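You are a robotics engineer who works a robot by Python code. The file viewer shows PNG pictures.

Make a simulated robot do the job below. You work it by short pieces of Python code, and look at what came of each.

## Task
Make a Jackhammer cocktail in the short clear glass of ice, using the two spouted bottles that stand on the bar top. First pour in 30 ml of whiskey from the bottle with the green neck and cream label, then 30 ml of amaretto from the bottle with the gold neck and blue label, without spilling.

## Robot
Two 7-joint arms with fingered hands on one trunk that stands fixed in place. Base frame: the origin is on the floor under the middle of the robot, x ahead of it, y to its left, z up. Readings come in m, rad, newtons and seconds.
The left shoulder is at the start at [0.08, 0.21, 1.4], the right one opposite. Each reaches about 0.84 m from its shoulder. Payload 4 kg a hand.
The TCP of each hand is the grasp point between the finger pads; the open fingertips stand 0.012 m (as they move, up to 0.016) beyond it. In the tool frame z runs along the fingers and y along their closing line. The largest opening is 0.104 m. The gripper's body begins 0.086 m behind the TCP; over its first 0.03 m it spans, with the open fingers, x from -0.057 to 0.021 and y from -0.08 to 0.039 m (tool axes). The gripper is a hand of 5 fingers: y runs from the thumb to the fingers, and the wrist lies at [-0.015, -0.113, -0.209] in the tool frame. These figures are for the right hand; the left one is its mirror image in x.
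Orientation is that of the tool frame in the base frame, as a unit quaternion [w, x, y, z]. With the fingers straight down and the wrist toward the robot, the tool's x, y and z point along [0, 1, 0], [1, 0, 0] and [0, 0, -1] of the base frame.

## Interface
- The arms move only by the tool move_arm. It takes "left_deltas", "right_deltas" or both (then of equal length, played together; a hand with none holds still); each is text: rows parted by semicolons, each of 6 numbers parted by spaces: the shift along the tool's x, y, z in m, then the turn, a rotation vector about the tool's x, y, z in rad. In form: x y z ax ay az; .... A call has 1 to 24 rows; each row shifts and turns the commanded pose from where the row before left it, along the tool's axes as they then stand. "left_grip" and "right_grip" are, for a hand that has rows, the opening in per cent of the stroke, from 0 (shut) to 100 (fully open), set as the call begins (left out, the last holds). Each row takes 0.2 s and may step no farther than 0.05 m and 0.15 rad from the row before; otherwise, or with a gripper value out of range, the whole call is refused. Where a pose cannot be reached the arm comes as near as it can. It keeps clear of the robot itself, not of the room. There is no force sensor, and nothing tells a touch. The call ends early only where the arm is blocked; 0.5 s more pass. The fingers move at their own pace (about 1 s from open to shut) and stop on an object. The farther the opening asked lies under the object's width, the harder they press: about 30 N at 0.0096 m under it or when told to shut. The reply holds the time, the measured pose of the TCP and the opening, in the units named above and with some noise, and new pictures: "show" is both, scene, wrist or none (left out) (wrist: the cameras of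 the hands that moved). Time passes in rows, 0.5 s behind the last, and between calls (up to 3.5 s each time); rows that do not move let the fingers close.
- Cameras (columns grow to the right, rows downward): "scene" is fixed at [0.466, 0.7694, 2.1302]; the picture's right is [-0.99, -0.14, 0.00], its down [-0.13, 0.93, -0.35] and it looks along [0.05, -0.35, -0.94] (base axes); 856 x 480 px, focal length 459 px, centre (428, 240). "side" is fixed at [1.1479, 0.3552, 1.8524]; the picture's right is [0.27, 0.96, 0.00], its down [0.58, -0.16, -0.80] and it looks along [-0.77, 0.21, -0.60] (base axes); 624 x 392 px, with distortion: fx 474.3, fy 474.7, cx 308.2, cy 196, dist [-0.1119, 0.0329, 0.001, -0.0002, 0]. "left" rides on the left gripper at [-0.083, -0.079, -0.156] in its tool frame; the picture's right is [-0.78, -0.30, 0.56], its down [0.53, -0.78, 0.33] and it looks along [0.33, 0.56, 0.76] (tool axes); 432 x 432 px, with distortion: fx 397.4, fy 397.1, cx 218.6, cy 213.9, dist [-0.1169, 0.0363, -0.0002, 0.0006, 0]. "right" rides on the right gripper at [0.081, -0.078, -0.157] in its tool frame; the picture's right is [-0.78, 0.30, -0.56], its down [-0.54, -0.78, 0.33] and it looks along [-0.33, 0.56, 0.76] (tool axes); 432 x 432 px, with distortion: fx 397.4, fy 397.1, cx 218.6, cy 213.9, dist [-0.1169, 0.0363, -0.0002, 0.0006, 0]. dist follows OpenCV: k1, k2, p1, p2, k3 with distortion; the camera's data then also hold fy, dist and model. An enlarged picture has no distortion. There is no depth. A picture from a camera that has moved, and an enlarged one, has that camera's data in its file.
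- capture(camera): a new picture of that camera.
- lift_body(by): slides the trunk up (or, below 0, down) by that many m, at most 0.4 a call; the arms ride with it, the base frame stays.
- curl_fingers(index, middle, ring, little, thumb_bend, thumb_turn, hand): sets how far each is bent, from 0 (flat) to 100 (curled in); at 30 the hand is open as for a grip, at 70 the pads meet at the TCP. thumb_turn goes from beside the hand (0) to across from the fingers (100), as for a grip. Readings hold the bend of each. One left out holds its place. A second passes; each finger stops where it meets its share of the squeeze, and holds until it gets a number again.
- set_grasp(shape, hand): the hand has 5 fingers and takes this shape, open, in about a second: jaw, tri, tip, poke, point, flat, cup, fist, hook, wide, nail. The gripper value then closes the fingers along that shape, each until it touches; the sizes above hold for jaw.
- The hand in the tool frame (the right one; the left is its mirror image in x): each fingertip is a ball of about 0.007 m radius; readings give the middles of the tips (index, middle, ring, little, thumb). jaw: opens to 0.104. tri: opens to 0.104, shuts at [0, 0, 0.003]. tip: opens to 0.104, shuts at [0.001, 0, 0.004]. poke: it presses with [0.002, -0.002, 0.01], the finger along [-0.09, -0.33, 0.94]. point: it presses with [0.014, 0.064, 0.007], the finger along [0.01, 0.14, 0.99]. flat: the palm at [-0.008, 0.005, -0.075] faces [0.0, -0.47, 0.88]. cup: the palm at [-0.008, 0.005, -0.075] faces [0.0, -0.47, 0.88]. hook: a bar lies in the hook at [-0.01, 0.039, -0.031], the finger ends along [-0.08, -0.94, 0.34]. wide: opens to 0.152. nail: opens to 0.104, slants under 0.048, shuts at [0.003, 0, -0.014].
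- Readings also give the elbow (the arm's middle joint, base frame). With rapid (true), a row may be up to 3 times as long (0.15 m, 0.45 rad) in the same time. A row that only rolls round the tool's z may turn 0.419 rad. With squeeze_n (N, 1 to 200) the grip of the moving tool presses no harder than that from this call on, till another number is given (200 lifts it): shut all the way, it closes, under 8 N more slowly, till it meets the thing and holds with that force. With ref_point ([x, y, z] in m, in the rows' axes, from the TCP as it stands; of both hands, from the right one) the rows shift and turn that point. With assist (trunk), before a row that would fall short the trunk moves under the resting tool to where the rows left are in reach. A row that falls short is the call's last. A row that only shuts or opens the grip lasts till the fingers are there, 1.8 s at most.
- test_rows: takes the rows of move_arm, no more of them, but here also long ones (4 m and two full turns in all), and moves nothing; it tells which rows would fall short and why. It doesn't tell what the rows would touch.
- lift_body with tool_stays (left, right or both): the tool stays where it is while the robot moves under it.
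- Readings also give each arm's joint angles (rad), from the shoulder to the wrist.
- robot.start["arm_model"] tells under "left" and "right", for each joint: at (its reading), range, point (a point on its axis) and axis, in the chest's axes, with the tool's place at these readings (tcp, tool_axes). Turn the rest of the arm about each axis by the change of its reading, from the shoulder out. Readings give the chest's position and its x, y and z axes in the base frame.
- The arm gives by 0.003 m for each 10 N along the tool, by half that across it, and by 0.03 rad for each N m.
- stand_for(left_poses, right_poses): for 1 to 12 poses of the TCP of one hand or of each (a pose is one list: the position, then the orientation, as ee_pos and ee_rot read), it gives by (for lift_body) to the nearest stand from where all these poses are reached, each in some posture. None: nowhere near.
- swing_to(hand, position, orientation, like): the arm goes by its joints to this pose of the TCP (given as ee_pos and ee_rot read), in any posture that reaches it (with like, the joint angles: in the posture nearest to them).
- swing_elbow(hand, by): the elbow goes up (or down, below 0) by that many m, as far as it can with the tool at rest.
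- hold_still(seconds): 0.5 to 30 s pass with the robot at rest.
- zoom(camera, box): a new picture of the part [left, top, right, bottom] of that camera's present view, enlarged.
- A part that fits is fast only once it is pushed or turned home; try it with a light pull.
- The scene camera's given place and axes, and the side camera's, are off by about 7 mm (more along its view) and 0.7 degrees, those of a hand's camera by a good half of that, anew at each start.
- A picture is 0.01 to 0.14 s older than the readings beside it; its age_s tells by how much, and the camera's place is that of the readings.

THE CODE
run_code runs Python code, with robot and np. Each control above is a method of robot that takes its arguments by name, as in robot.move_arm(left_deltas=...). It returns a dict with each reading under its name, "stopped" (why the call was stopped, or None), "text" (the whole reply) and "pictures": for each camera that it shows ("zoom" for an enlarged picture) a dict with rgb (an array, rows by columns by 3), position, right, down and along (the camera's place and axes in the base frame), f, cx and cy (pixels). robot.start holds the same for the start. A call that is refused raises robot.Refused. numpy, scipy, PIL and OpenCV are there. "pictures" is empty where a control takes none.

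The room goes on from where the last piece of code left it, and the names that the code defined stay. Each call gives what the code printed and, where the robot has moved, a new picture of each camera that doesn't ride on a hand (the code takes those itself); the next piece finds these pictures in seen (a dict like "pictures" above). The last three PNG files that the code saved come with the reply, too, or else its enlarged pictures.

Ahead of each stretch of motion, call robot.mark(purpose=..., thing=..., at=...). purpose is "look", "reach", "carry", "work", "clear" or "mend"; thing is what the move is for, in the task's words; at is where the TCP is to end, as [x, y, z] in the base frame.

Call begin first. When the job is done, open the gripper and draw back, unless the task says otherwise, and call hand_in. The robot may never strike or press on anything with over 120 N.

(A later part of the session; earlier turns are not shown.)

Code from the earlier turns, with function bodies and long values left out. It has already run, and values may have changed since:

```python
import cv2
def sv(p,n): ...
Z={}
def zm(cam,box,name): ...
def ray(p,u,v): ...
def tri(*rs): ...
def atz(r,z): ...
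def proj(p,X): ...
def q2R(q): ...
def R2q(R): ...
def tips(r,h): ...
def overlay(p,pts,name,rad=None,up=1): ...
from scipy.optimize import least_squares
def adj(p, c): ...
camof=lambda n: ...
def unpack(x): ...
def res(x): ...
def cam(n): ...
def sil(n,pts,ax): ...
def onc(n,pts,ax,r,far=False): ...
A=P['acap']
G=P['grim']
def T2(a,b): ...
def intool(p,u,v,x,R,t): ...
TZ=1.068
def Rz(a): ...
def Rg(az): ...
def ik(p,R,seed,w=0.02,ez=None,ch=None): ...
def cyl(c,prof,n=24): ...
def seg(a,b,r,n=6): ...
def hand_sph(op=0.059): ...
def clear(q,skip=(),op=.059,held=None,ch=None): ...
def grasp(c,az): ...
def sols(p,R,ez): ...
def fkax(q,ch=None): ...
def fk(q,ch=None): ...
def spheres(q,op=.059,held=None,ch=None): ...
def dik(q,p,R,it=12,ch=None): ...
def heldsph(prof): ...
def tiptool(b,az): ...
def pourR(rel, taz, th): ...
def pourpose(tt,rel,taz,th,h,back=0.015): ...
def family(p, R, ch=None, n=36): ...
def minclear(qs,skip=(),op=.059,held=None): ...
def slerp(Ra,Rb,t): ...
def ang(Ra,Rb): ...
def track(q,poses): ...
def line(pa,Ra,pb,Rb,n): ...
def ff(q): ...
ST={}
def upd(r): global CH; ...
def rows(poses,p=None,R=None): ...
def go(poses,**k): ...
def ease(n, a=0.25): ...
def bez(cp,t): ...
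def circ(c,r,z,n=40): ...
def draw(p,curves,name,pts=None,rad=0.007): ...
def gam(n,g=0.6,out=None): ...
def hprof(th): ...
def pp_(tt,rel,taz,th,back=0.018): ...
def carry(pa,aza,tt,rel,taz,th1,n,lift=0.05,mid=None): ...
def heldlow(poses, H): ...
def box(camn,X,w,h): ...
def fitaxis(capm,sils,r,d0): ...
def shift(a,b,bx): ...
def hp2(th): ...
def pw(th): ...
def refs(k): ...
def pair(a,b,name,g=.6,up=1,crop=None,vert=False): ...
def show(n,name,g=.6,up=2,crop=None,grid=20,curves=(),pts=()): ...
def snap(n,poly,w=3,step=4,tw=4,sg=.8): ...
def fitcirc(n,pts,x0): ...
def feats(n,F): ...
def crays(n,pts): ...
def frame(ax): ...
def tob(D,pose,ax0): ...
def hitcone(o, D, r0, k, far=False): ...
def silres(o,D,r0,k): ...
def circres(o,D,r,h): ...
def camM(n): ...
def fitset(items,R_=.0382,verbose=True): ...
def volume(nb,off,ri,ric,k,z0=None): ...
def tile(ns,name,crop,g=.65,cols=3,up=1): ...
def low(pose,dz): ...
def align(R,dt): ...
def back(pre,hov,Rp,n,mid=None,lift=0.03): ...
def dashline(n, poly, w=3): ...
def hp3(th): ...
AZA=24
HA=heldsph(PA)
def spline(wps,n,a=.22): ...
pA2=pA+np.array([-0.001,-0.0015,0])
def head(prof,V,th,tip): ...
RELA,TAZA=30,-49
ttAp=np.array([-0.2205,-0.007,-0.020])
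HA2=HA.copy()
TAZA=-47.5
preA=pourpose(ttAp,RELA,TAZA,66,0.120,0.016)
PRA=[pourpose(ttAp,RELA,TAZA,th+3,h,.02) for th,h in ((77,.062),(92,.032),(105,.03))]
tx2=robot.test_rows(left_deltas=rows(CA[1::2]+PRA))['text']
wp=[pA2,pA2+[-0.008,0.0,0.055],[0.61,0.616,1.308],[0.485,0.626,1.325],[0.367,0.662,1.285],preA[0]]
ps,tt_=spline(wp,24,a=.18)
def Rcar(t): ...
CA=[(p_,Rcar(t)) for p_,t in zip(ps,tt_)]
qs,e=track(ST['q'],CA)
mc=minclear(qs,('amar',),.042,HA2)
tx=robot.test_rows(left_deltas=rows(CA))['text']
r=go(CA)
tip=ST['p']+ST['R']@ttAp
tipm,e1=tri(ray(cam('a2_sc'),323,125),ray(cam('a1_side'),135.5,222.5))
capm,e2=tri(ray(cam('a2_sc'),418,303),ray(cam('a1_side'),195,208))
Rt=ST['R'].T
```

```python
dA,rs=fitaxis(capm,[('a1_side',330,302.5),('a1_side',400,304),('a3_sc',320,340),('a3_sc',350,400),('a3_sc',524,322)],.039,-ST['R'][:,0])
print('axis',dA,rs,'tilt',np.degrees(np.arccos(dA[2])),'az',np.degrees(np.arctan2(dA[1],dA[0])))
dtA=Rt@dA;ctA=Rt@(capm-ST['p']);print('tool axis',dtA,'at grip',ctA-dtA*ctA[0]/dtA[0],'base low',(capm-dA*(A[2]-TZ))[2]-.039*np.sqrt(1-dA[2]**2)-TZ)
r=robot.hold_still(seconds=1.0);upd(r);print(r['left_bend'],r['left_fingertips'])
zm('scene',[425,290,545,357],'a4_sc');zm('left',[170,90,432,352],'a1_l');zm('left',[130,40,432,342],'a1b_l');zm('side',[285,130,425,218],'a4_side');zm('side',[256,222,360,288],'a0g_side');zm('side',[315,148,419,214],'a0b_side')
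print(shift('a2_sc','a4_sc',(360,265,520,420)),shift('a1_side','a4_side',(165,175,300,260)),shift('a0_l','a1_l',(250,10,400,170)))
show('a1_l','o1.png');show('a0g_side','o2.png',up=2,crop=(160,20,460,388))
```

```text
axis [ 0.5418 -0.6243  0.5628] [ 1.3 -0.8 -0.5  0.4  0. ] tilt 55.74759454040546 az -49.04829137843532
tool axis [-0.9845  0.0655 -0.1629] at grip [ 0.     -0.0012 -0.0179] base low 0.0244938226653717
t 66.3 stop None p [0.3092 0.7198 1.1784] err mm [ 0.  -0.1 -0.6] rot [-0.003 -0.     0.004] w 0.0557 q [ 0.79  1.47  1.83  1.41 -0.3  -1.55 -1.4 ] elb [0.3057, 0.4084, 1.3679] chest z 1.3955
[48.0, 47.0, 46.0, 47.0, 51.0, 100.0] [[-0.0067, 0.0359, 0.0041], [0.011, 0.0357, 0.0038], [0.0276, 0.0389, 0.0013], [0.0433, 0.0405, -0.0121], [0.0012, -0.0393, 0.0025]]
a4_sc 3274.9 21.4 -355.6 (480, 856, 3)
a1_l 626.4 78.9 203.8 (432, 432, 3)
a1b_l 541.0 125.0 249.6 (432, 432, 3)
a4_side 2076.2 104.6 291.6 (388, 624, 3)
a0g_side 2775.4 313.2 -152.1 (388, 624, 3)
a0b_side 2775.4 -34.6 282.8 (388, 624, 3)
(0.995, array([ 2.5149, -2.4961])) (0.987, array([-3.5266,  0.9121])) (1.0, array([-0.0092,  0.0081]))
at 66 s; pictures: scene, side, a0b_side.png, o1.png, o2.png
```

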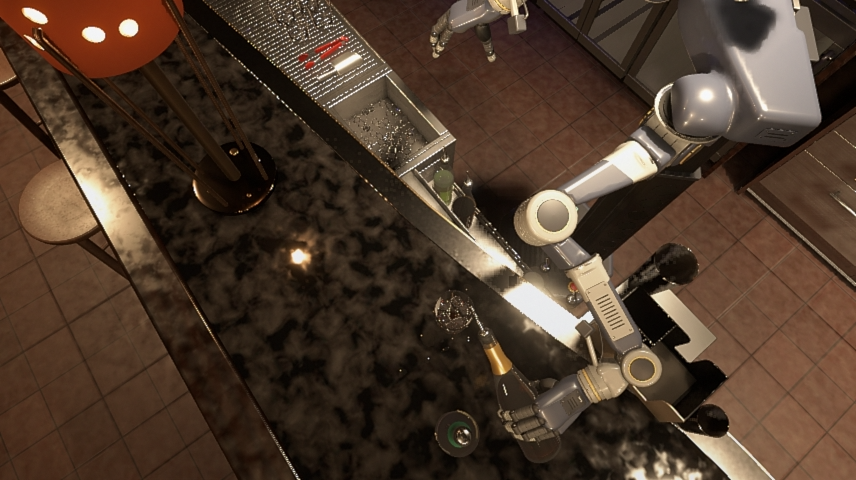

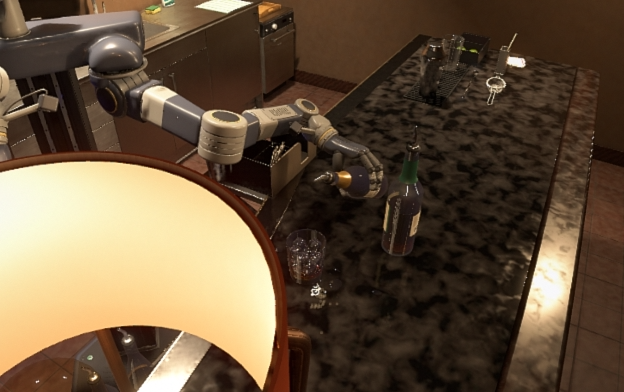

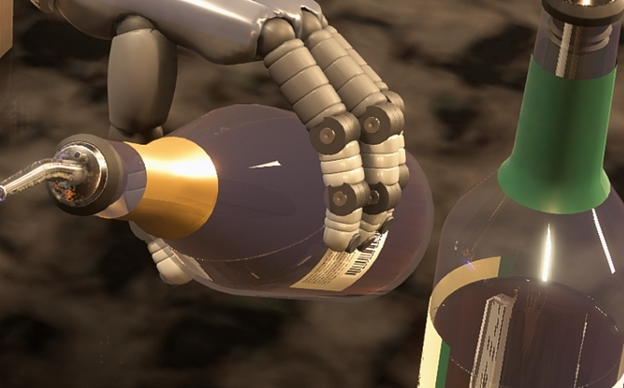

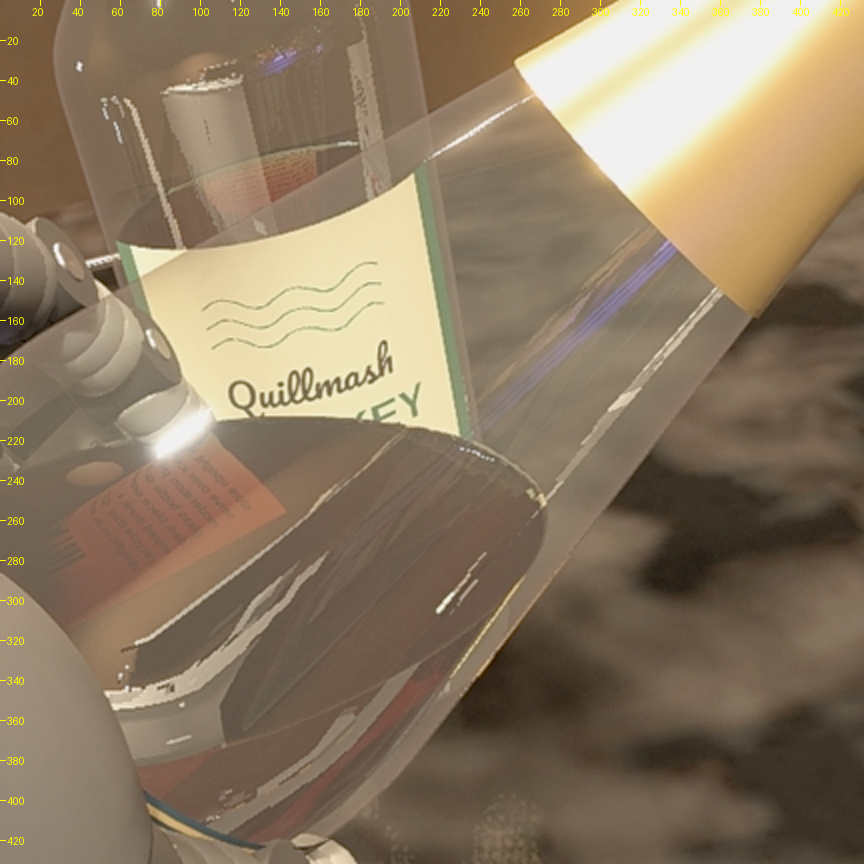

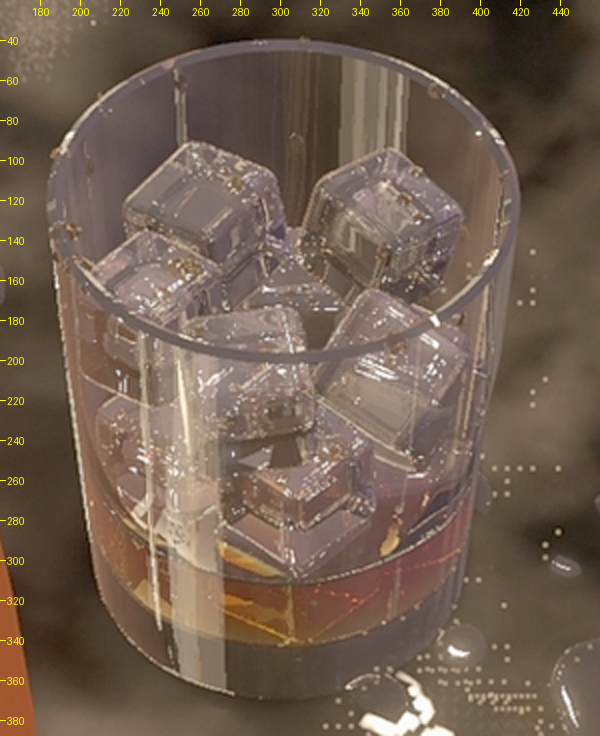

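```python
tipn=tipm+np.array([-0.0005,-0.001,0]);Rn=ST['cR'].copy();pn=ST['cp'].copy();ttA2=Rn.T@(tipn-pn);dtA=Rn.T@dA
TH0=55.75;AZB=-49.0
def pa_(th,h,back,daz=0):
    ax=Rz(AZB)@np.array([0,1,0.]);R=Rz(daz)@cv2.Rodrigues(ax*np.radians(th-TH0))[0]@Rn
    tip=G+np.array([0.001,0.001,h])-back*(Rz(AZB+daz-2)@np.array([1,0,0.]));return tip-R@ttA2,R
HA3=HA.copy();HA3[:,0]+=0.004;HA3[:,2]=-0.018+HA3[:,0]*0.165;HA3[:,1]=-0.001-HA3[:,0]*0.066
def lowA(poses):
    a=np.linspace(0,2*np.pi,24);out=[]
    for p_,R in poses:
        d_=R@dtA;out.append((p_+R@ttA2)[2]+0.011*np.sqrt(1-d_[2]**2)-0.336*d_[2]-.039*np.sqrt(1-d_[2]**2)-TZ)
    return np.round(out,3)
hA=lambda th:np.interp(th,[55.75,64,72,78,84,90,96,104],[.143,.112,.080,.058,.042,.036,.034,.034])
bA=lambda th:np.interp(th,[55.75,72,86,94,104],[.026,.010,.012,.020,.026])
PAth=lambda th:pa_(th,hA(th),bA(th))
ST1=[PAth(t) for t in (58,62.5,67,70.5,72)]
full=[PAth(t) for t in (76,82,88,94,99.5,103.4)]
qs,e=track(ST['q'],ST1+full)
for i,q in enumerate(qs): print(np.round((ST1+full)[i][0],3),clear(q,('amar',),.04,HA3))
print(e,lowA(ST1+full),np.round(qs[-1],2),np.abs(np.diff(qs,axis=0)).max(0));tx=robot.test_rows(left_deltas=rows(ST1+full))['text'];print(tx)
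mc=minclear(qs,('amar',),.04,HA3);assert tx.startswith('every') and min(v[0] for v in mc.values())>0.022
robot.mark(purpose='work',thing='pour amaretto into the glass of ice',at=[float(x) for x in full[-1][0]])
r=go(ST1);print(r['left_bend'])
```

```text
[0.316 0.721 1.178] {'whisky': (0.032, 'hand'), 'straw': (0.031, 'wrist')}
[0.313 0.724 1.176] {'whisky': (0.032, 'hand'), 'straw': (0.031, 'wrist')}
[0.311 0.726 1.173] {'whisky': (0.033, 'hand'), 'straw': (0.03, 'wrist')}
[0.31  0.727 1.172] {'whisky': (0.033, 'hand'), 'glass': (0.065, 'held'), 'straw': (0.029, 'wrist')}
[0.309 0.728 1.171] {'whisky': (0.033, 'hand'), 'glass': (0.06, 'held'), 'straw': (0.029, 'wrist')}
[0.306 0.731 1.171] {'whisky': (0.034, 'hand'), 'glass': (0.051, 'held'), 'straw': (0.03, 'wrist')}
[0.302 0.735 1.176] {'whisky': (0.036, 'hand'), 'glass': (0.041, 'held'), 'straw': (0.034, 'wrist')}
[0.299 0.739 1.189] {'whisky': (0.036, 'hand'), 'glass': (0.038, 'held'), 'straw': (0.046, 'wrist')}
[0.296 0.744 1.209] {'whisky': (0.037, 'hand'), 'glass': (0.036, 'held'), 'straw': (0.062, 'wrist')}
[0.295 0.745 1.229] {'whisky': (0.04, 'hand'), 'glass': (0.036, 'held')}
[0.295 0.744 1.244] {'whisky': (0.044, 'hand'), 'glass': (0.036, 'held')}
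6.330223031976249e-05 [0.026 0.031 0.036 0.041 0.043 0.05  0.066 0.092 0.124 0.155 0.178] [ 0.52  1.4   1.54  1.64 -0.21 -1.29 -1.86] [0.0365 0.0138 0.0531 0.0385 0.0216 0.0325 0.0645]
every row is in reach
left fingertips at the last pose, as now bent (base frame): [[0.327, 0.757, 1.255], [0.317, 0.769, 1.262], [0.308, 0.779, 1.273], [0.298, 0.783, 1.289], [0.264, 0.729, 1.222]]
t 67.7 stop None p [0.3095 0.7275 1.1704] err mm [ 0.3 -0.1 -0.9] rot [-0.004  0.    -0.   ] w 0.0559 q [ 0.69  1.39  1.77  1.47 -0.21 -1.44 -1.6 ] elb [0.3228, 0.3855, 1.3537] chest z 1.404
[48.0, 48.0, 46.0, 47.0, 51.0, 100.0]
at 68 s; pictures: scene, side
```

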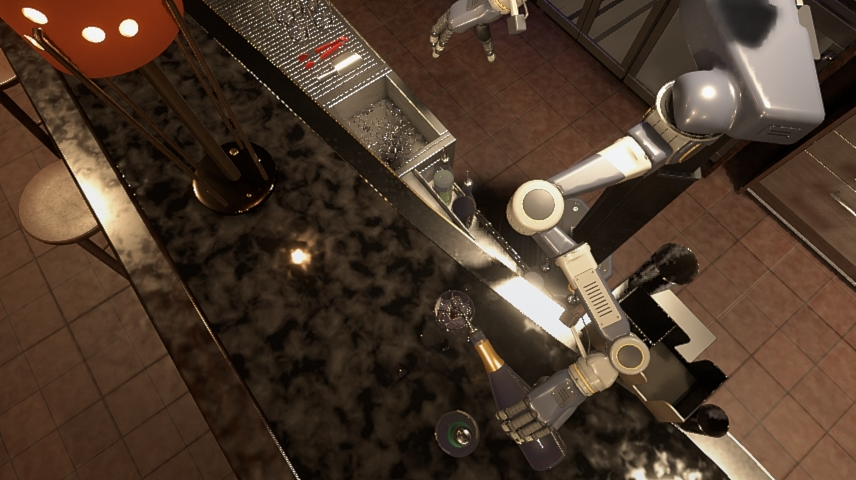

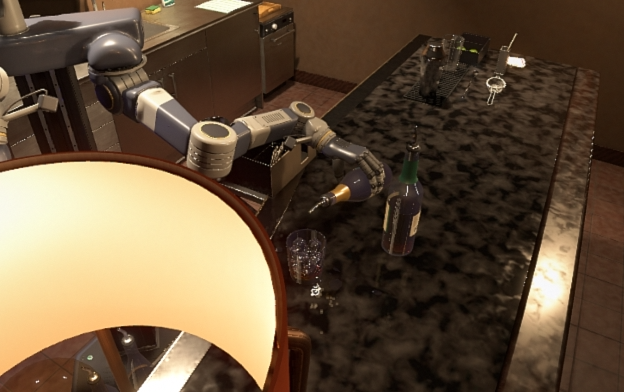

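```python
tip=ST['cp']+ST['cR']@ttA2;print(tip-G)
zm('scene',[415,285,535,352],'a5_sc');zm('side',[275,160,399,238],'a5_side');zm('left',[130,40,432,342],'b0_l');zm('left',[170,90,432,352],'b0c_l')
print(shift('a1b_l','b0_l',(270,20,420,220)))
show('a5_sc','o1.png',up=1,grid=40,pts=proj(cam('a5_sc'),tip));show('a5_side','o2.png',pts=proj(cam('a5_side'),tip));show('b0_l','o3.png')
```

```text
[-0.0053  0.0088  0.08  ]
a5_sc 3274.9 92.7 -320.0 (480, 856, 3)
a5_side 2353.1 168.0 179.3 (388, 624, 3)
b0_l 541.0 125.0 249.6 (432, 432, 3)
b0c_l 626.4 78.9 203.8 (432, 432, 3)
(0.963, array([ 0.0669, -2.0937]))
at 68 s; pictures: o1.png, o2.png, o3.png
```

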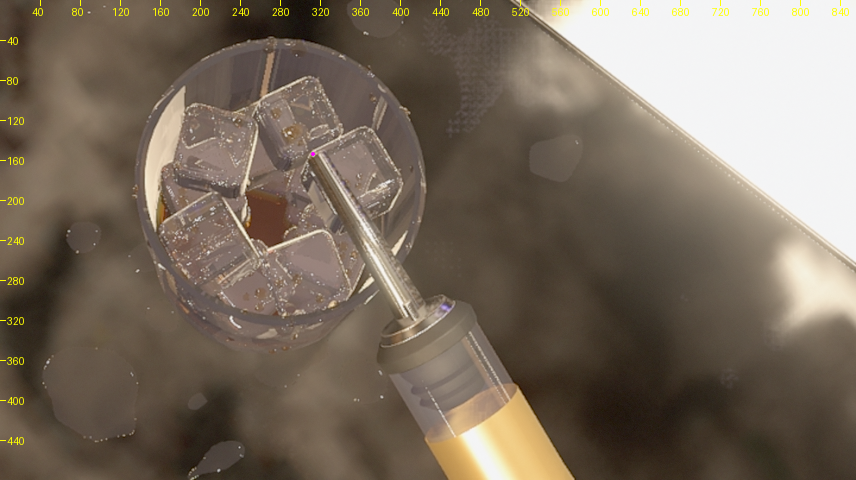

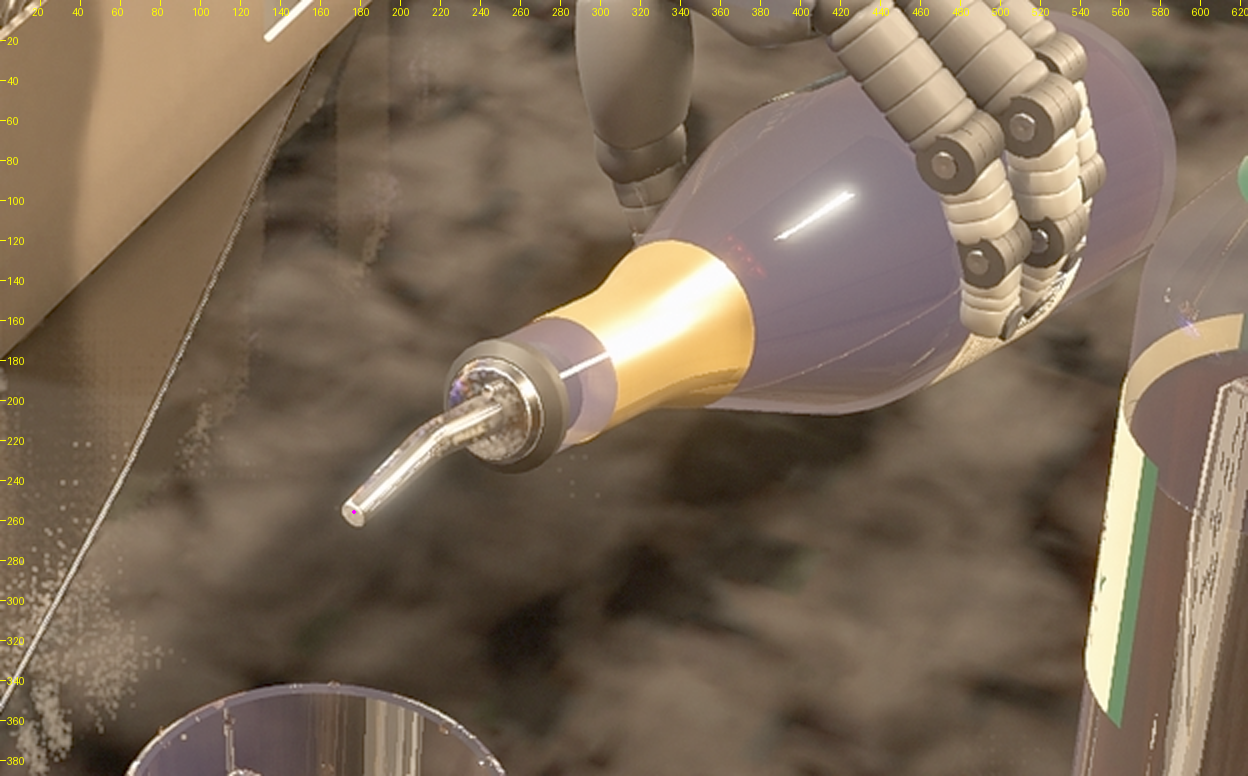

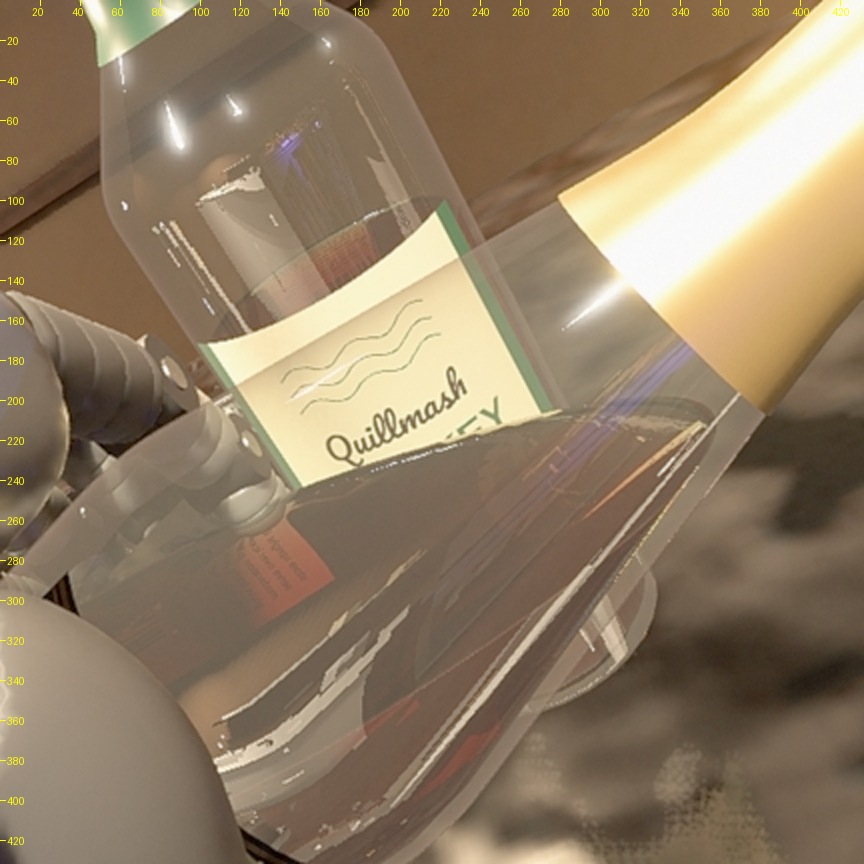

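```python
hA=lambda th:np.interp(th,[55.75,64,72,78,84,90,96,104],[.143,.112,.080,.058,.040,.032,.030,.030])
preA2=ST1[-1]
POUR=[PAth(t) for t in (76,82,88,94,99.5,103.4)]+[PAth(103.4)]*9+[PAth(t) for t in (99,93,87,81,76)]+[preA2]
zm('scene',[385,265,545,365],'sp7_sc')
t_before=ST['r']['time']
r=go(POUR);print(r['left_bend'],r['time']-t_before)
r=robot.hold_still(seconds=1.0);upd(r)
zm('left',[130,40,432,342],'b1_l');zm('side',[256,222,360,288],'b1g_side');zm('scene',[385,265,545,365],'sp8_sc')
show('b1_l','o1.png');tile(['a0g_side','b1g_side'],'o2.png',(160,20,460,388),up=2,cols=2);pair('sp7_sc','sp8_sc','o3.png',g=.65,crop=(100,0,700,480))
```

```text
sp7_sc 2203.7 250.4 -120.0 (480, 856, 3)
t 72.6 stop None p [0.3095 0.7277 1.1696] err mm [ 0.3  0.1 -1.7] rot [-0.007  0.001  0.   ] w 0.056 q [ 0.7   1.4   1.78  1.47 -0.22 -1.43 -1.61] elb [0.3209, 0.387, 1.3544] chest z 1.4017
[48.0, 48.0, 47.0, 48.0, 51.0, 99.0] 4.8999999999999915
t 73.6 stop None p [0.3098 0.7277 1.1699] err mm [ 0.6  0.1 -1.4] rot [-0.006  0.003  0.001] w 0.0563 q [ 0.69  1.4   1.78  1.47 -0.22 -1.43 -1.6 ] elb [0.3214, 0.3848, 1.3543] chest z 1.4015
b1_l 541.0 125.0 249.6 (432, 432, 3)
b1g_side 2775.4 313.2 -152.1 (388, 624, 3)
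sp8_sc 2203.7 250.4 -120.0 (480, 856, 3)
at 74 s; pictures: scene, side, o1.png, o2.png, o3.png
```

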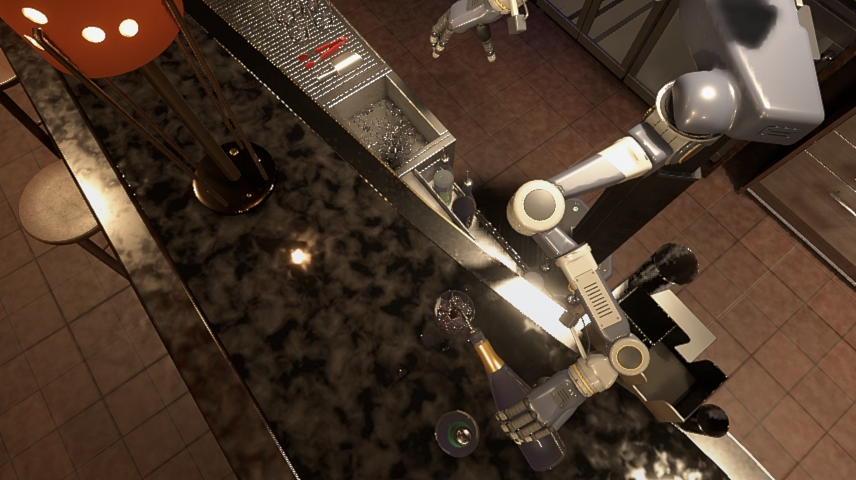

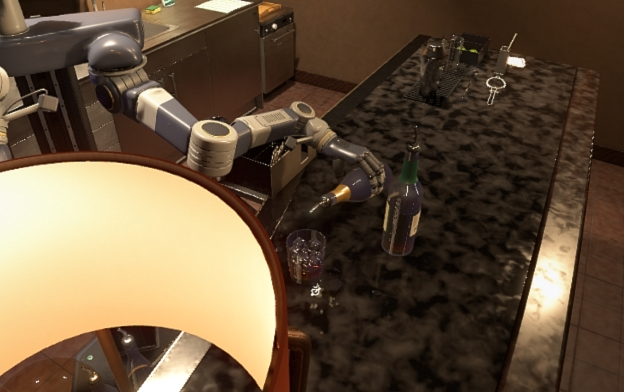

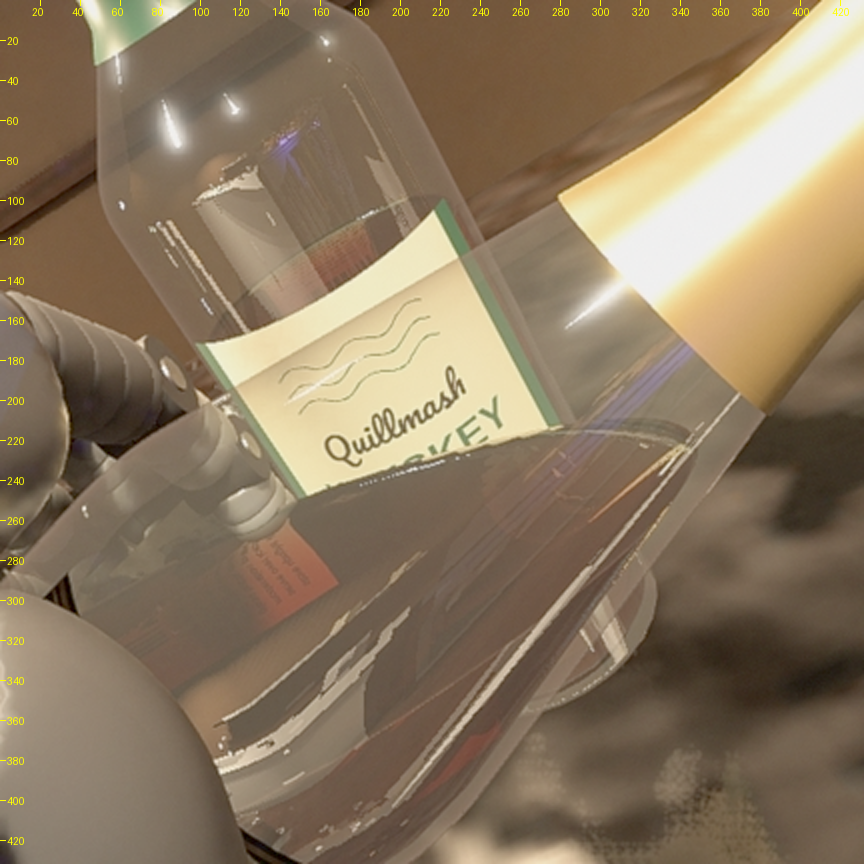

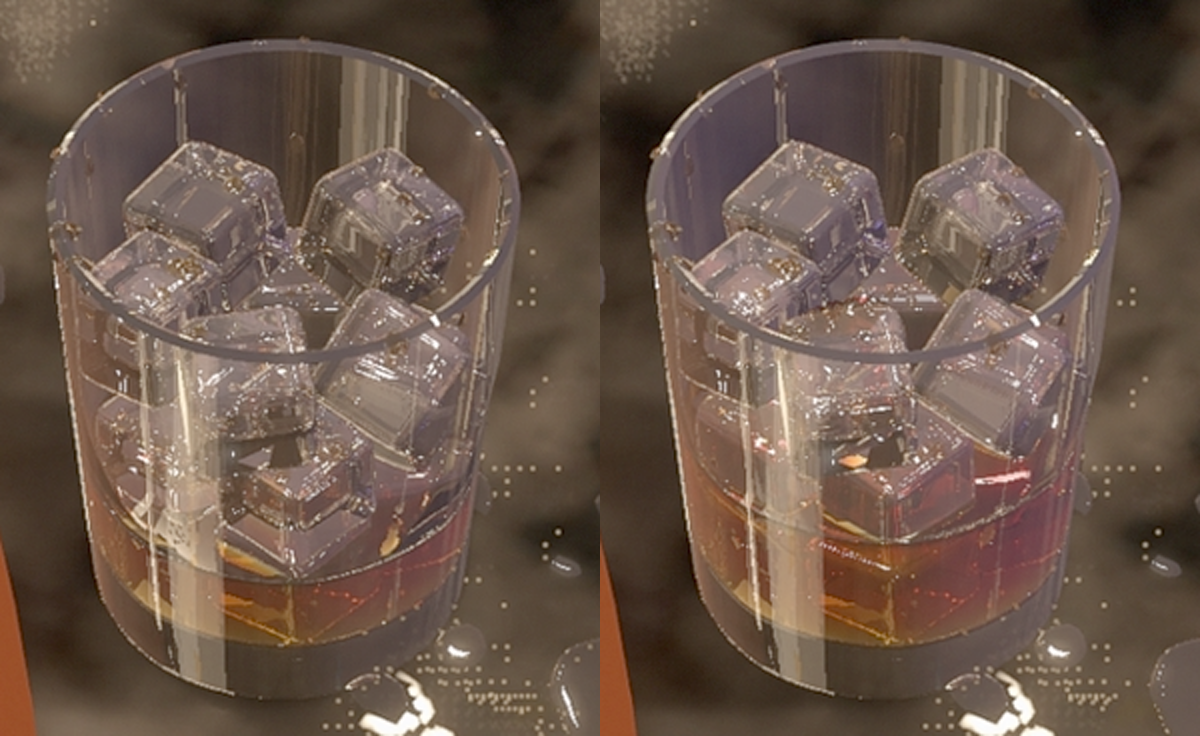

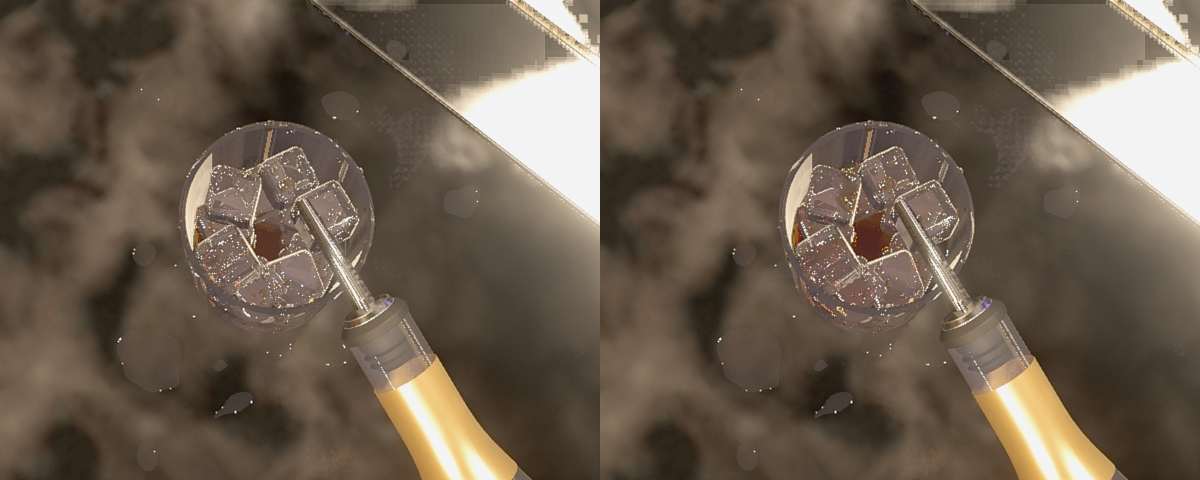

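```python
sl=snap('a0u_side',[(268,80),(272,96),(284,113),(305,126),(330,132),(355,132),(380,124),(397,110),(405,92)]);scA=fitcirc('a0u_side',sl,[A[0],A[1],1.265,.022]);print('sleeve',scA)
ln=dashline('a0u_side',[(270,349),(295,354),(320,356),(350,354),(378,346)]);lf=snap('a0u_side',[(200,204),(215,189),(232,177),(246,170.5)],w=2.5);lf2=snap('a0u_side',[(350,166),(375,176),(395,190)],w=3);lr=snap('a0u_side',[(430,250),(433,268),(432,285)],w=3)
lc=fitcirc('a0u_side',np.r_[ln,lf,lf2,lr],[A[0],A[1],1.1935,.0367]);print('liquid',lc)
show('a0u_side','o3.png',crop=(150,0,480,388),pts=np.r_[sl,ln,lf,lf2,lr])
def featsw(n,F,w=3): return {k:np.concatenate([snap(n,p,w=w) for p in (v if isinstance(v[0],list) else [v])]) for k,v in F.items()}
FB0=dict(sleeve=[(281,101),(305,129),(335,161),(360,187),(380,205)],cone=[[(125,190),(205,143)],[(245,120),(276,101)],[(380,212),(325,280)],[(258,362),(240,384)]],
 icone=[[(335,252),(352,230)],[(245,368),(228,388)]],far=[[(152,243),(180,233.5),(215,223),(250,212),(278,205)],[(295,202),(320,199),(345,201)]],near=[[(112,395),(150,377),(178,363)],[(215,344),(250,320),(270,305)]])
FB1=dict(FB0);FB1['icone']=[[(333,255),(344,240)],[(245,368),(228,388)]];FB1['far']=[[(155,247.5),(180,238),(215,228),(250,219),(280,212.5)],[(298,210),(320,210),(340,214)]];FB1['near']=[[(116,404),(150,388),(180,372)],[(215,351),(250,326)]]
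FA1=dict(sleeve=[(281,103),(305,131),(335,163),(360,189),(380,207)],cone=[[(128,190),(160,172)],[(245,121),(276,103)],[(380,214),(325,282),(295,318)],[(250,373),(235,391)]],
 icone=[[(288,312),(270,334)],[(245,366),(228,388)]],far=[[(160,254),(190,253),(220,255),(250,260),(272,270),(286,282)],[(70,281),(100,268)]],near=[[(116,402),(150,395),(190,381),(230,361)]])
EB0,EB1,EA1=featsw('b0_l',FB0),featsw('b1_l',FB1),featsw('a1b_l',FA1)
show('b0_l','o1.png',pts=np.concatenate(list(EB0.values())),g=.5);show('b1_l','o2.png',pts=np.concatenate(list(EB1.values())),g=.5);show('a1b_l','o4.png',pts=np.concatenate(list(EA1.values())),g=.5)
```

```text
sleeve (array([0.6726, 0.6067, 1.2714, 0.0196]), np.float64(0.12495772927473715))
liquid (array([0.6726, 0.6065, 1.1945, 0.0368]), np.float64(0.31476538688459454))
at 74 s; pictures: o1.png, o2.png, o4.png
```

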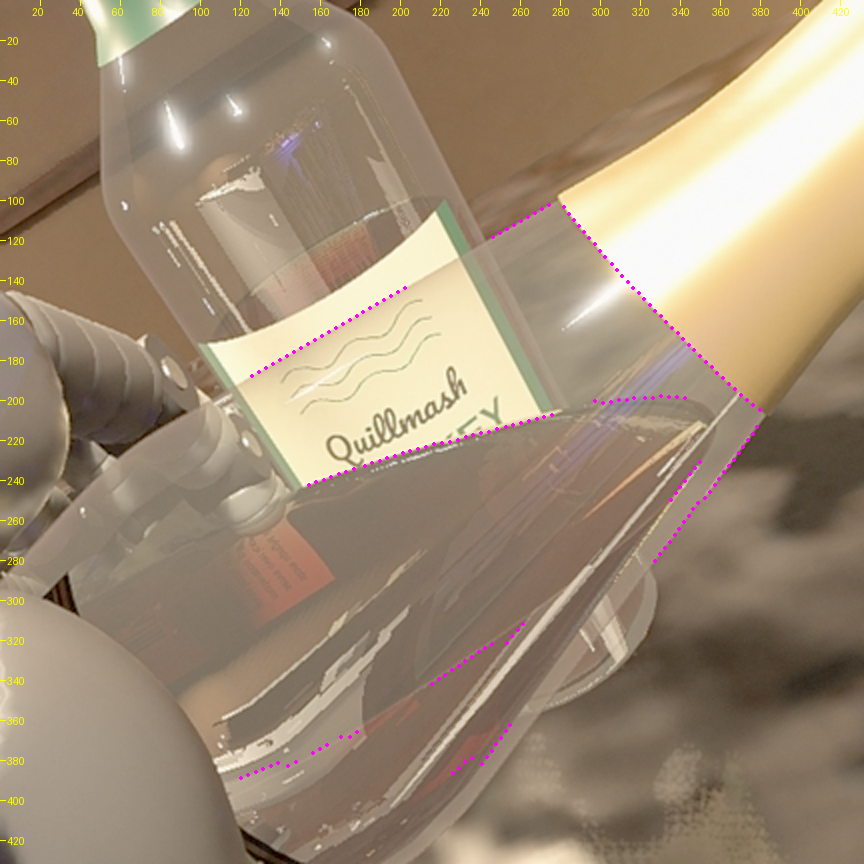

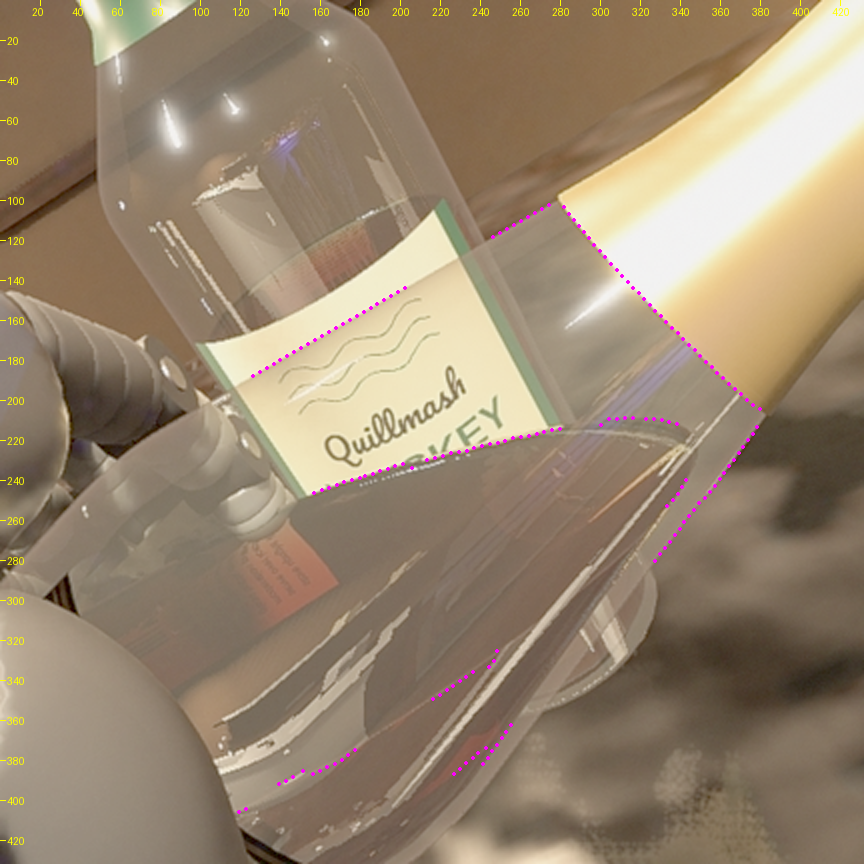

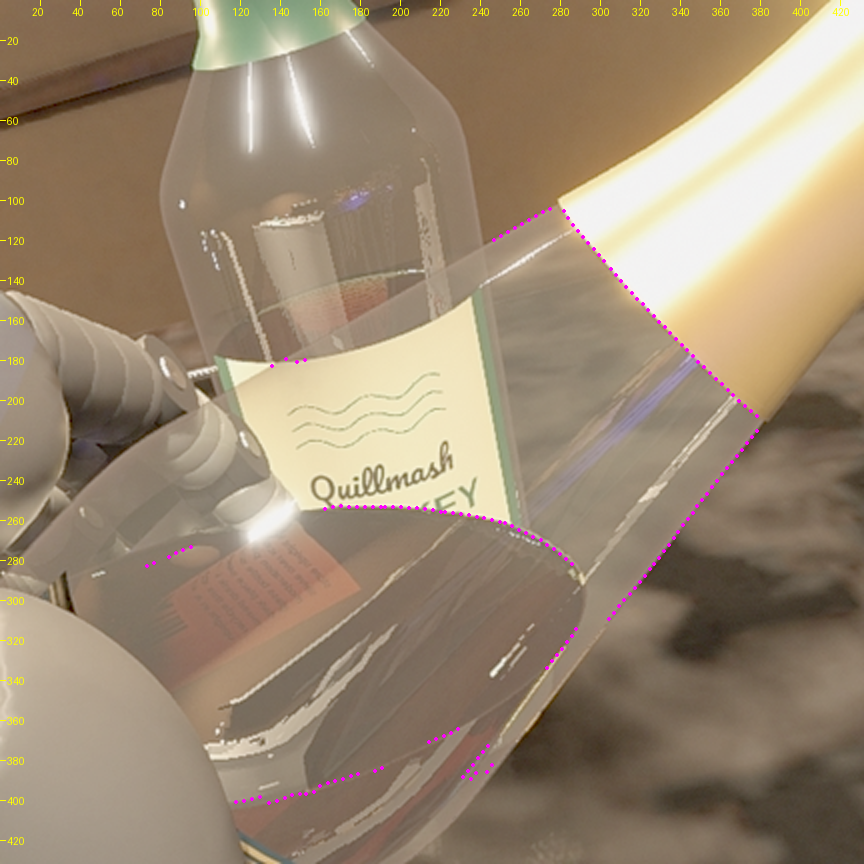

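```python
M,cp_=camM('b0_l');Rb=ST1[-1][1];pb=ST1[-1][0]
axw=Rb@dtA;capw=pb+Rb@(Rn.T@(capm-pn));axB=M.T@axw;oB=M.T@(capw-axw*(A[2]-1.2714)-cp_);HS=1.2714-TZ;RIA=.0368
for E in (EB0,EB1): E['cone']=E['cone'][~((E['cone'][:,1]>355))]
EA1['cone']=EA1['cone'][(EA1['cone'][:,0]>240)&(EA1['cone'][:,1]<355)];EA1['far']=EA1['far'][EA1['far'][:,0]>120]
def volA(nb,off,ric,k,z0=-HS+.008):
    z=np.linspace(z0,.03,3001);r=np.clip(ric+k*z,.012,RIA);s_=np.hypot(nb[0],nb[1]);u=np.clip((off-nb[2]*z)/s_/r,-1,1)
    return float((r*r*(np.pi-np.arccos(u)+u*np.sqrt(1-u*u))).sum()*(z[1]-z[0])*1e6)
def fitA(items,sn=.02):
    gs=[camM(n)[0].T@np.array([0,0,1.]) for n,_ in items]
    def un(x): return x[:3],x[3:].reshape(-1,8)
    def parts(x):
        (k,ro,ric),PP=un(x);out=[]
        for (n,E),pp,g_ in zip(items,PP,gs):
            o_={};g=lambda key:tob(crays(n,E[key]),pp,axB)
            o,D,B=g('sleeve');o_['sleeve']=circres(o,D,.0196,0)
            o,D,B=g('cone');o_['cone']=silres(o,D,ro,k)
            o,D,B=g('icone');o_['icone']=silres(o,D,ric,k)*.5
            nb=B.T@(cv2.Rodrigues(frame(g_)[:,:2]@pp[5:7])[0]@g_)
            for key in ('far','near'):
                o,D,B=g(key);t=(pp[7]-o@nb)/(D@nb);X=o+D*t[:,None]
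                o_[key]=(np.hypot(X[:,0],X[:,1])-np.minimum(RIA,ric+k*X[:,2]))*np.abs(D@nb)
            out.append((o_,nb,pp[7],B))
        return out
    def f(x):
        (k,ro,ric),PP=un(x)
        return np.r_[np.concatenate([np.concatenate(list(o_[0].values())) for o_ in parts(x)])*1e4,(ro-.0193)*1e4,(PP[:,5:7]/sn).ravel(),((PP[1:,:3]-PP[0,:3])/.0006).ravel(),((PP[1:,3:5]-PP[0,3:5])/.003).ravel()]
    x0=np.r_[-.28,.0193,.017,np.concatenate([np.r_[oB,0,0,0,0,-.075*(axB@g_)] for g_ in gs])]
    s=least_squares(f,x0,loss='soft_l1',f_scale=.8,x_scale='jac');sh,PP=un(s.x);print(sh,s.cost);Vs=[]
    for (o_,nb,off,B),pp in zip(parts(s.x),PP):
        V=volA(nb,off,sh[2],sh[0]);Vs.append(V);print(np.round(pp,4),'tilt',np.degrees(np.arccos(nb[2])).round(2),'V',round(V,1),{k:round(float(np.median(np.abs(v)))*1e3,2) for k,v in o_.items()})
    return s,parts(s.x),Vs
def outline(n,part,pp,sh,far,zr):
    _,nb,off,B=part;z=np.linspace(*zr,40);r=np.minimum(RIA,sh[2]+sh[0]*z);s_=np.hypot(nb[0],nb[1]);e=nb[:2]/s_;u=(off-nb[2]*z)/s_;ok=np.abs(u)<r
    res=[]
    for sg in (1,-1):
        xy=u[ok,None]*e+sg*np.sqrt(r[ok]**2-u[ok]**2)[:,None]*np.array([-e[1],e[0]]);X=pp[:3]+np.c_[xy,z[ok]]@B.T;res.append(X)
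    X=sorted(res,key=lambda X:X[:,2].mean())[1 if far else 0];p=Z[n];return np.c_[p['cx']+p['f']*X[:,0]/X[:,2],p['cy']+p.get('fy',p['f'])*X[:,1]/X[:,2]]-.5
items=[('a1b_l',EA1),('b0_l',EB0),('b1_l',EB1)]
s,pa,Vs=fitA(items);print('upright V',np.pi*RIA**2*(1.1945-TZ-.008)*1e6,Vs)
sh=s.x[:3];PP=s.x[3:].reshape(-1,8)
for i,nm in ((1,'o1.png'),(2,'o2.png')):
    n=items[i][0];show(n,nm,g=.5,up=3,crop=(90,180,400,432),curves=[outline(n,pa[i],PP[i],sh,f_,(-.1,0)) for f_ in (0,1)])
```

```text
[-0.2059  0.0109  0.0094] 227.36099122063763
[ 0.0262 -0.0121  0.0696  0.0499 -0.0108 -0.0433 -0.0589 -0.0202] tilt 53.72 V 493.4 {'sleeve': 0.05, 'cone': 0.02, 'icone': 0.02, 'far': 0.02, 'near': 0.13}
[ 0.0264 -0.0123  0.0696  0.0495 -0.0113 -0.0362 -0.0495 -0.0096] tilt 70.26 V 486.2 {'sleeve': 0.06, 'cone': 0.02, 'icone': 0.03, 'far': 0.06, 'near': 0.19}
[ 0.0264 -0.0123  0.0697  0.0503 -0.0105 -0.0459 -0.0491 -0.0108] tilt 70.24 V 481.3 {'sleeve': 0.06, 'cone': 0.02, 'icone': 0.02, 'far': 0.1, 'near': 0.19}
upright V 504.15474657089607 [493.41671638399976, 486.2146693879212, 481.2957146456105]
at 74 s; pictures: o1.png, o2.png
```

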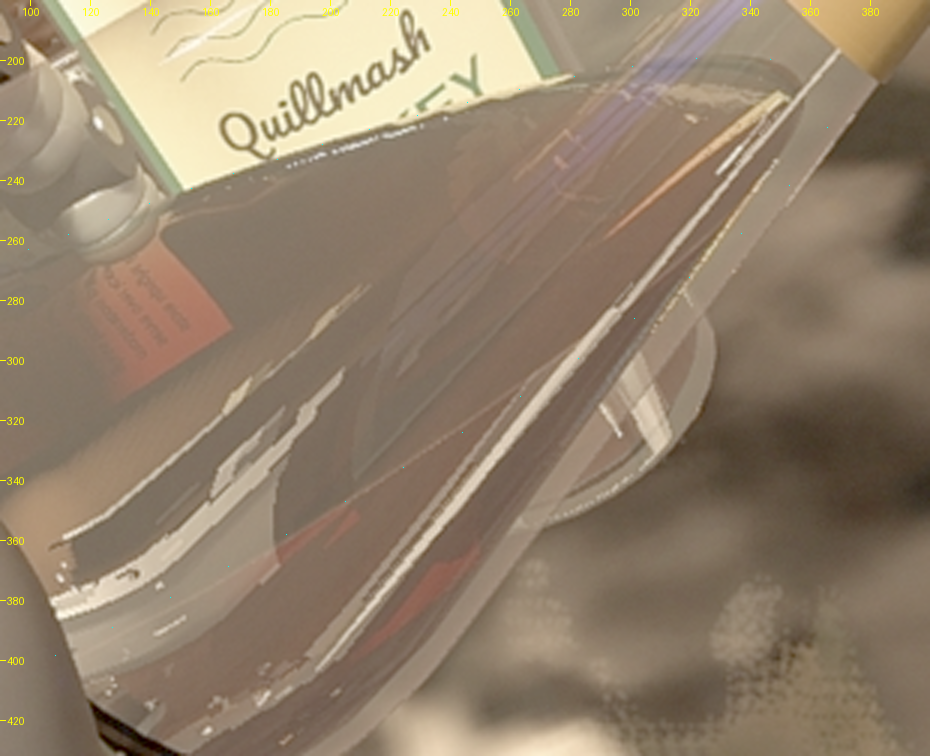

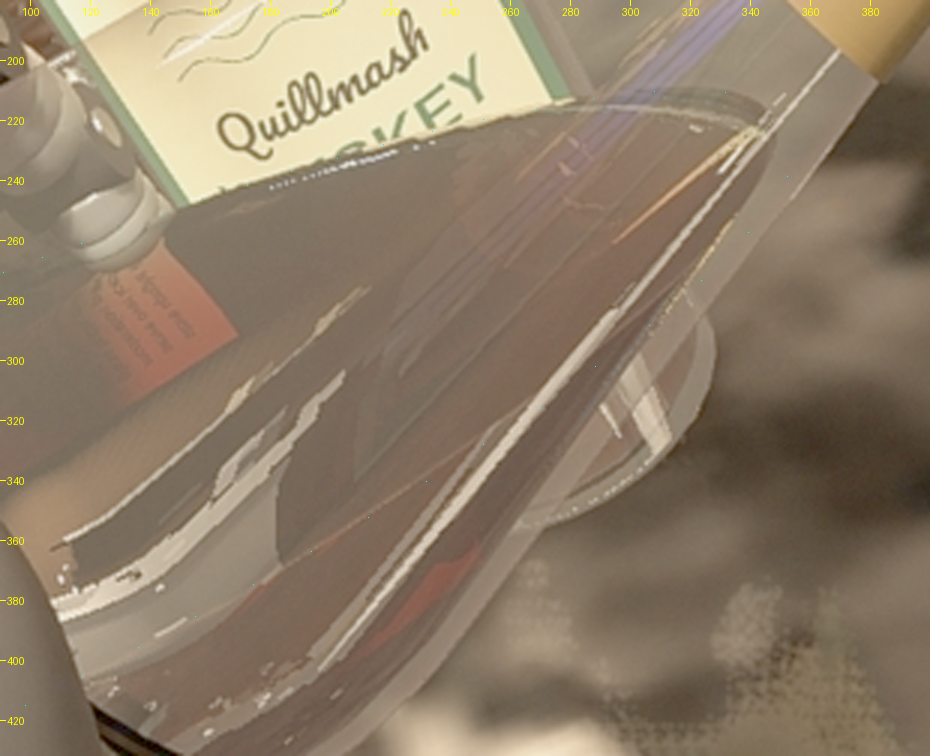

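```python
cl=np.r_[snap('a0u_side',[(192,200),(222,148),(240,120)],w=4),snap('a0u_side',[(408,100),(420,150)],w=4)]
rz=np.array([(abs(a),b) for a,b in sil('a0u_side',cl+.5,[A[0],scA[0][1]])])
def f(x):
    o_=[]
    for u,v in cl+.5:
        o,d_=ray(cam('a0u_side'),u,v);X=o+np.linspace(.6,1,2001)[:,None]*d_;o_.append((np.hypot(X[:,0]-A[0],X[:,1]-scA[0][1])-(x[0]+x[1]*(X[:,2]-1.2714))).min())
    return np.array(o_)*1e4
sc2=least_squares(f,[.0193,-.28],loss='soft_l1');print(sc2.x,np.round(sc2.fun,1));RO,KA=sc2.x
EB0['near']=dashline('b0_l',[(186,360),(223,337),(255,314.5)],w=2.5);EB1['near']=dashline('b1_l',[(187,368),(230,342),(252,325.5)],w=2.5)
def fitA(items,sn=.02,tie=None):
    gs=[camM(n)[0].T@np.array([0,0,1.]) for n,_ in items]
    def un(x): return x[:3],x[3:].reshape(-1,8)
    def parts(x):
        (k,ro,ric),PP=un(x);out=[]
        for (n,E),pp,g_ in zip(items,PP,gs):
            o_={};g=lambda key:tob(crays(n,E[key]),pp,axB)
            o,D,B=g('sleeve');o_['sleeve']=circres(o,D,.0196,0)
            o,D,B=g('cone');o_['cone']=silres(o,D,ro,k)
            o,D,B=g('icone');o_['icone']=silres(o,D,ric,k)*.5
            nb=B.T@(cv2.Rodrigues(frame(g_)[:,:2]@pp[5:7])[0]@g_)
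            for key in ('far','near'):
                o,D,B=g(key);t=(pp[7]-o@nb)/(D@nb);X=o+D*t[:,None]
                o_[key]=(np.hypot(X[:,0],X[:,1])-np.minimum(RIA,ric+k*X[:,2]))*np.abs(D@nb)
            out.append((o_,nb,pp[7],B))
        return out
    def f(x):
        (k,ro,ric),PP=un(x);P_=parts(x)
        ex=[] if tie is None else np.concatenate([(P_[j][1]-P_[i][1])/tie for i,j in zip(range(1,len(items)),range(2,len(items)))])
        return np.r_[np.concatenate([np.concatenate(list(o_[0].values())) for o_ in P_])*1e4,np.repeat([(ro-RO)*2e4,(k-KA)*300],30),(PP[:,5:7]/sn).ravel(),((PP[1:,:3]-PP[0,:3])/.0006).ravel(),((PP[1:,3:5]-PP[0,3:5])/.003).ravel(),np.repeat(ex,10)]
    x0=np.r_[KA,RO,RO-.0023,np.concatenate([np.r_[oB,0,0,0,0,-.075*(axB@g_)] for g_ in gs])]
    s=least_squares(f,x0,loss='soft_l1',f_scale=.8,x_scale='jac');sh,PP=un(s.x);print(sh,s.cost,oB);Vs=[]
    for (o_,nb,off,B),pp in zip(parts(s.x),PP):
        V=volA(nb,off,sh[2],sh[0]);Vs.append(V);print(np.round(pp,4),'tilt',np.degrees(np.arccos(nb[2])).round(2),'V',round(V,1),{k:round(float(np.median(np.abs(v)))*1e3,2) for k,v in o_.items()})
    return s,parts(s.x),Vs
for tie in (0.002,None):
    s,pa,Vs=fitA(items,tie=tie);print(Vs[0]-np.array(Vs))
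sh=s.x[:3];PP=s.x[3:].reshape(-1,8)
for i,nm in ((0,'o3.png'),(1,'o1.png'),(2,'o2.png')):
    n=items[i][0];show(n,nm,g=.5,up=3,crop=(90,180,400,432),curves=[outline(n,pa[i],PP[i],sh,f_,(-.1,0)) for f_ in (0,1)],pts=items[i][1]['near'])
```

```text
[ 0.019  -0.2755] [-4.2 -3.  -1.8 -0.8 -0.3  0.1  0.3  0.4  0.5  0.4  0.4  0.4  0.3  0.3  0.3  0.4  0.4  0.5  0.6  0.7  0.7  0.7  0.8  0.1 -0.1 -0.3 -0.7 -1.  -0.8 -0.6 -0.3
 -0.1 -0.  -0.1 -0.1 -0.1]
[-0.2738  0.019   0.0159] 270.0299006022081 [ 0.0502 -0.0241  0.1387]
[ 0.0536 -0.025   0.1403 -0.0188 -0.002  -0.0103 -0.0095 -0.0417] tilt 54.94 V 504.6 {'sleeve': 0.02, 'cone': 0.04, 'icone': 0.04, 'far': 0.06, 'near': 0.12}
[ 0.0536 -0.0254  0.1399 -0.0164  0.0003 -0.0101  0.0132 -0.0187] tilt 72.18 V 499.8 {'sleeve': 0.03, 'cone': 0.01, 'icone': 0.08, 'far': 0.15, 'near': 0.01}
[ 0.0538 -0.0255  0.14   -0.0207  0.0003 -0.0103  0.0119 -0.0212] tilt 72.16 V 476.7 {'sleeve': 0.05, 'cone': 0.04, 'icone': 0.06, 'far': 0.22, 'near': 0.05}
[ 0.      4.8432 27.9653]
[-0.2738  0.019   0.0159] 266.1146812586214 [ 0.0502 -0.0241  0.1387]
[ 0.0536 -0.025   0.1403 -0.0184 -0.0021 -0.0104 -0.0097 -0.0417] tilt 54.94 V 504.7 {'sleeve': 0.02, 'cone': 0.04, 'icone': 0.04, 'far': 0.06, 'near': 0.12}
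[ 0.0537 -0.0255  0.14   -0.018  -0.0004 -0.0092  0.0165 -0.0186] tilt 72.38 V 497.6 {'sleeve': 0.04, 'cone': 0.02, 'icone': 0.08, 'far': 0.1, 'near': 0.02}
[ 0.0537 -0.0254  0.1399 -0.0186  0.0011 -0.0129  0.0063 -0.0213] tilt 71.81 V 480.7 {'sleeve': 0.04, 'cone': 0.02, 'icone': 0.07, 'far': 0.18, 'near': 0.04}
[ 0.      7.1264 24.0865]
at 74 s; pictures: o3.png, o1.png, o2.png
```

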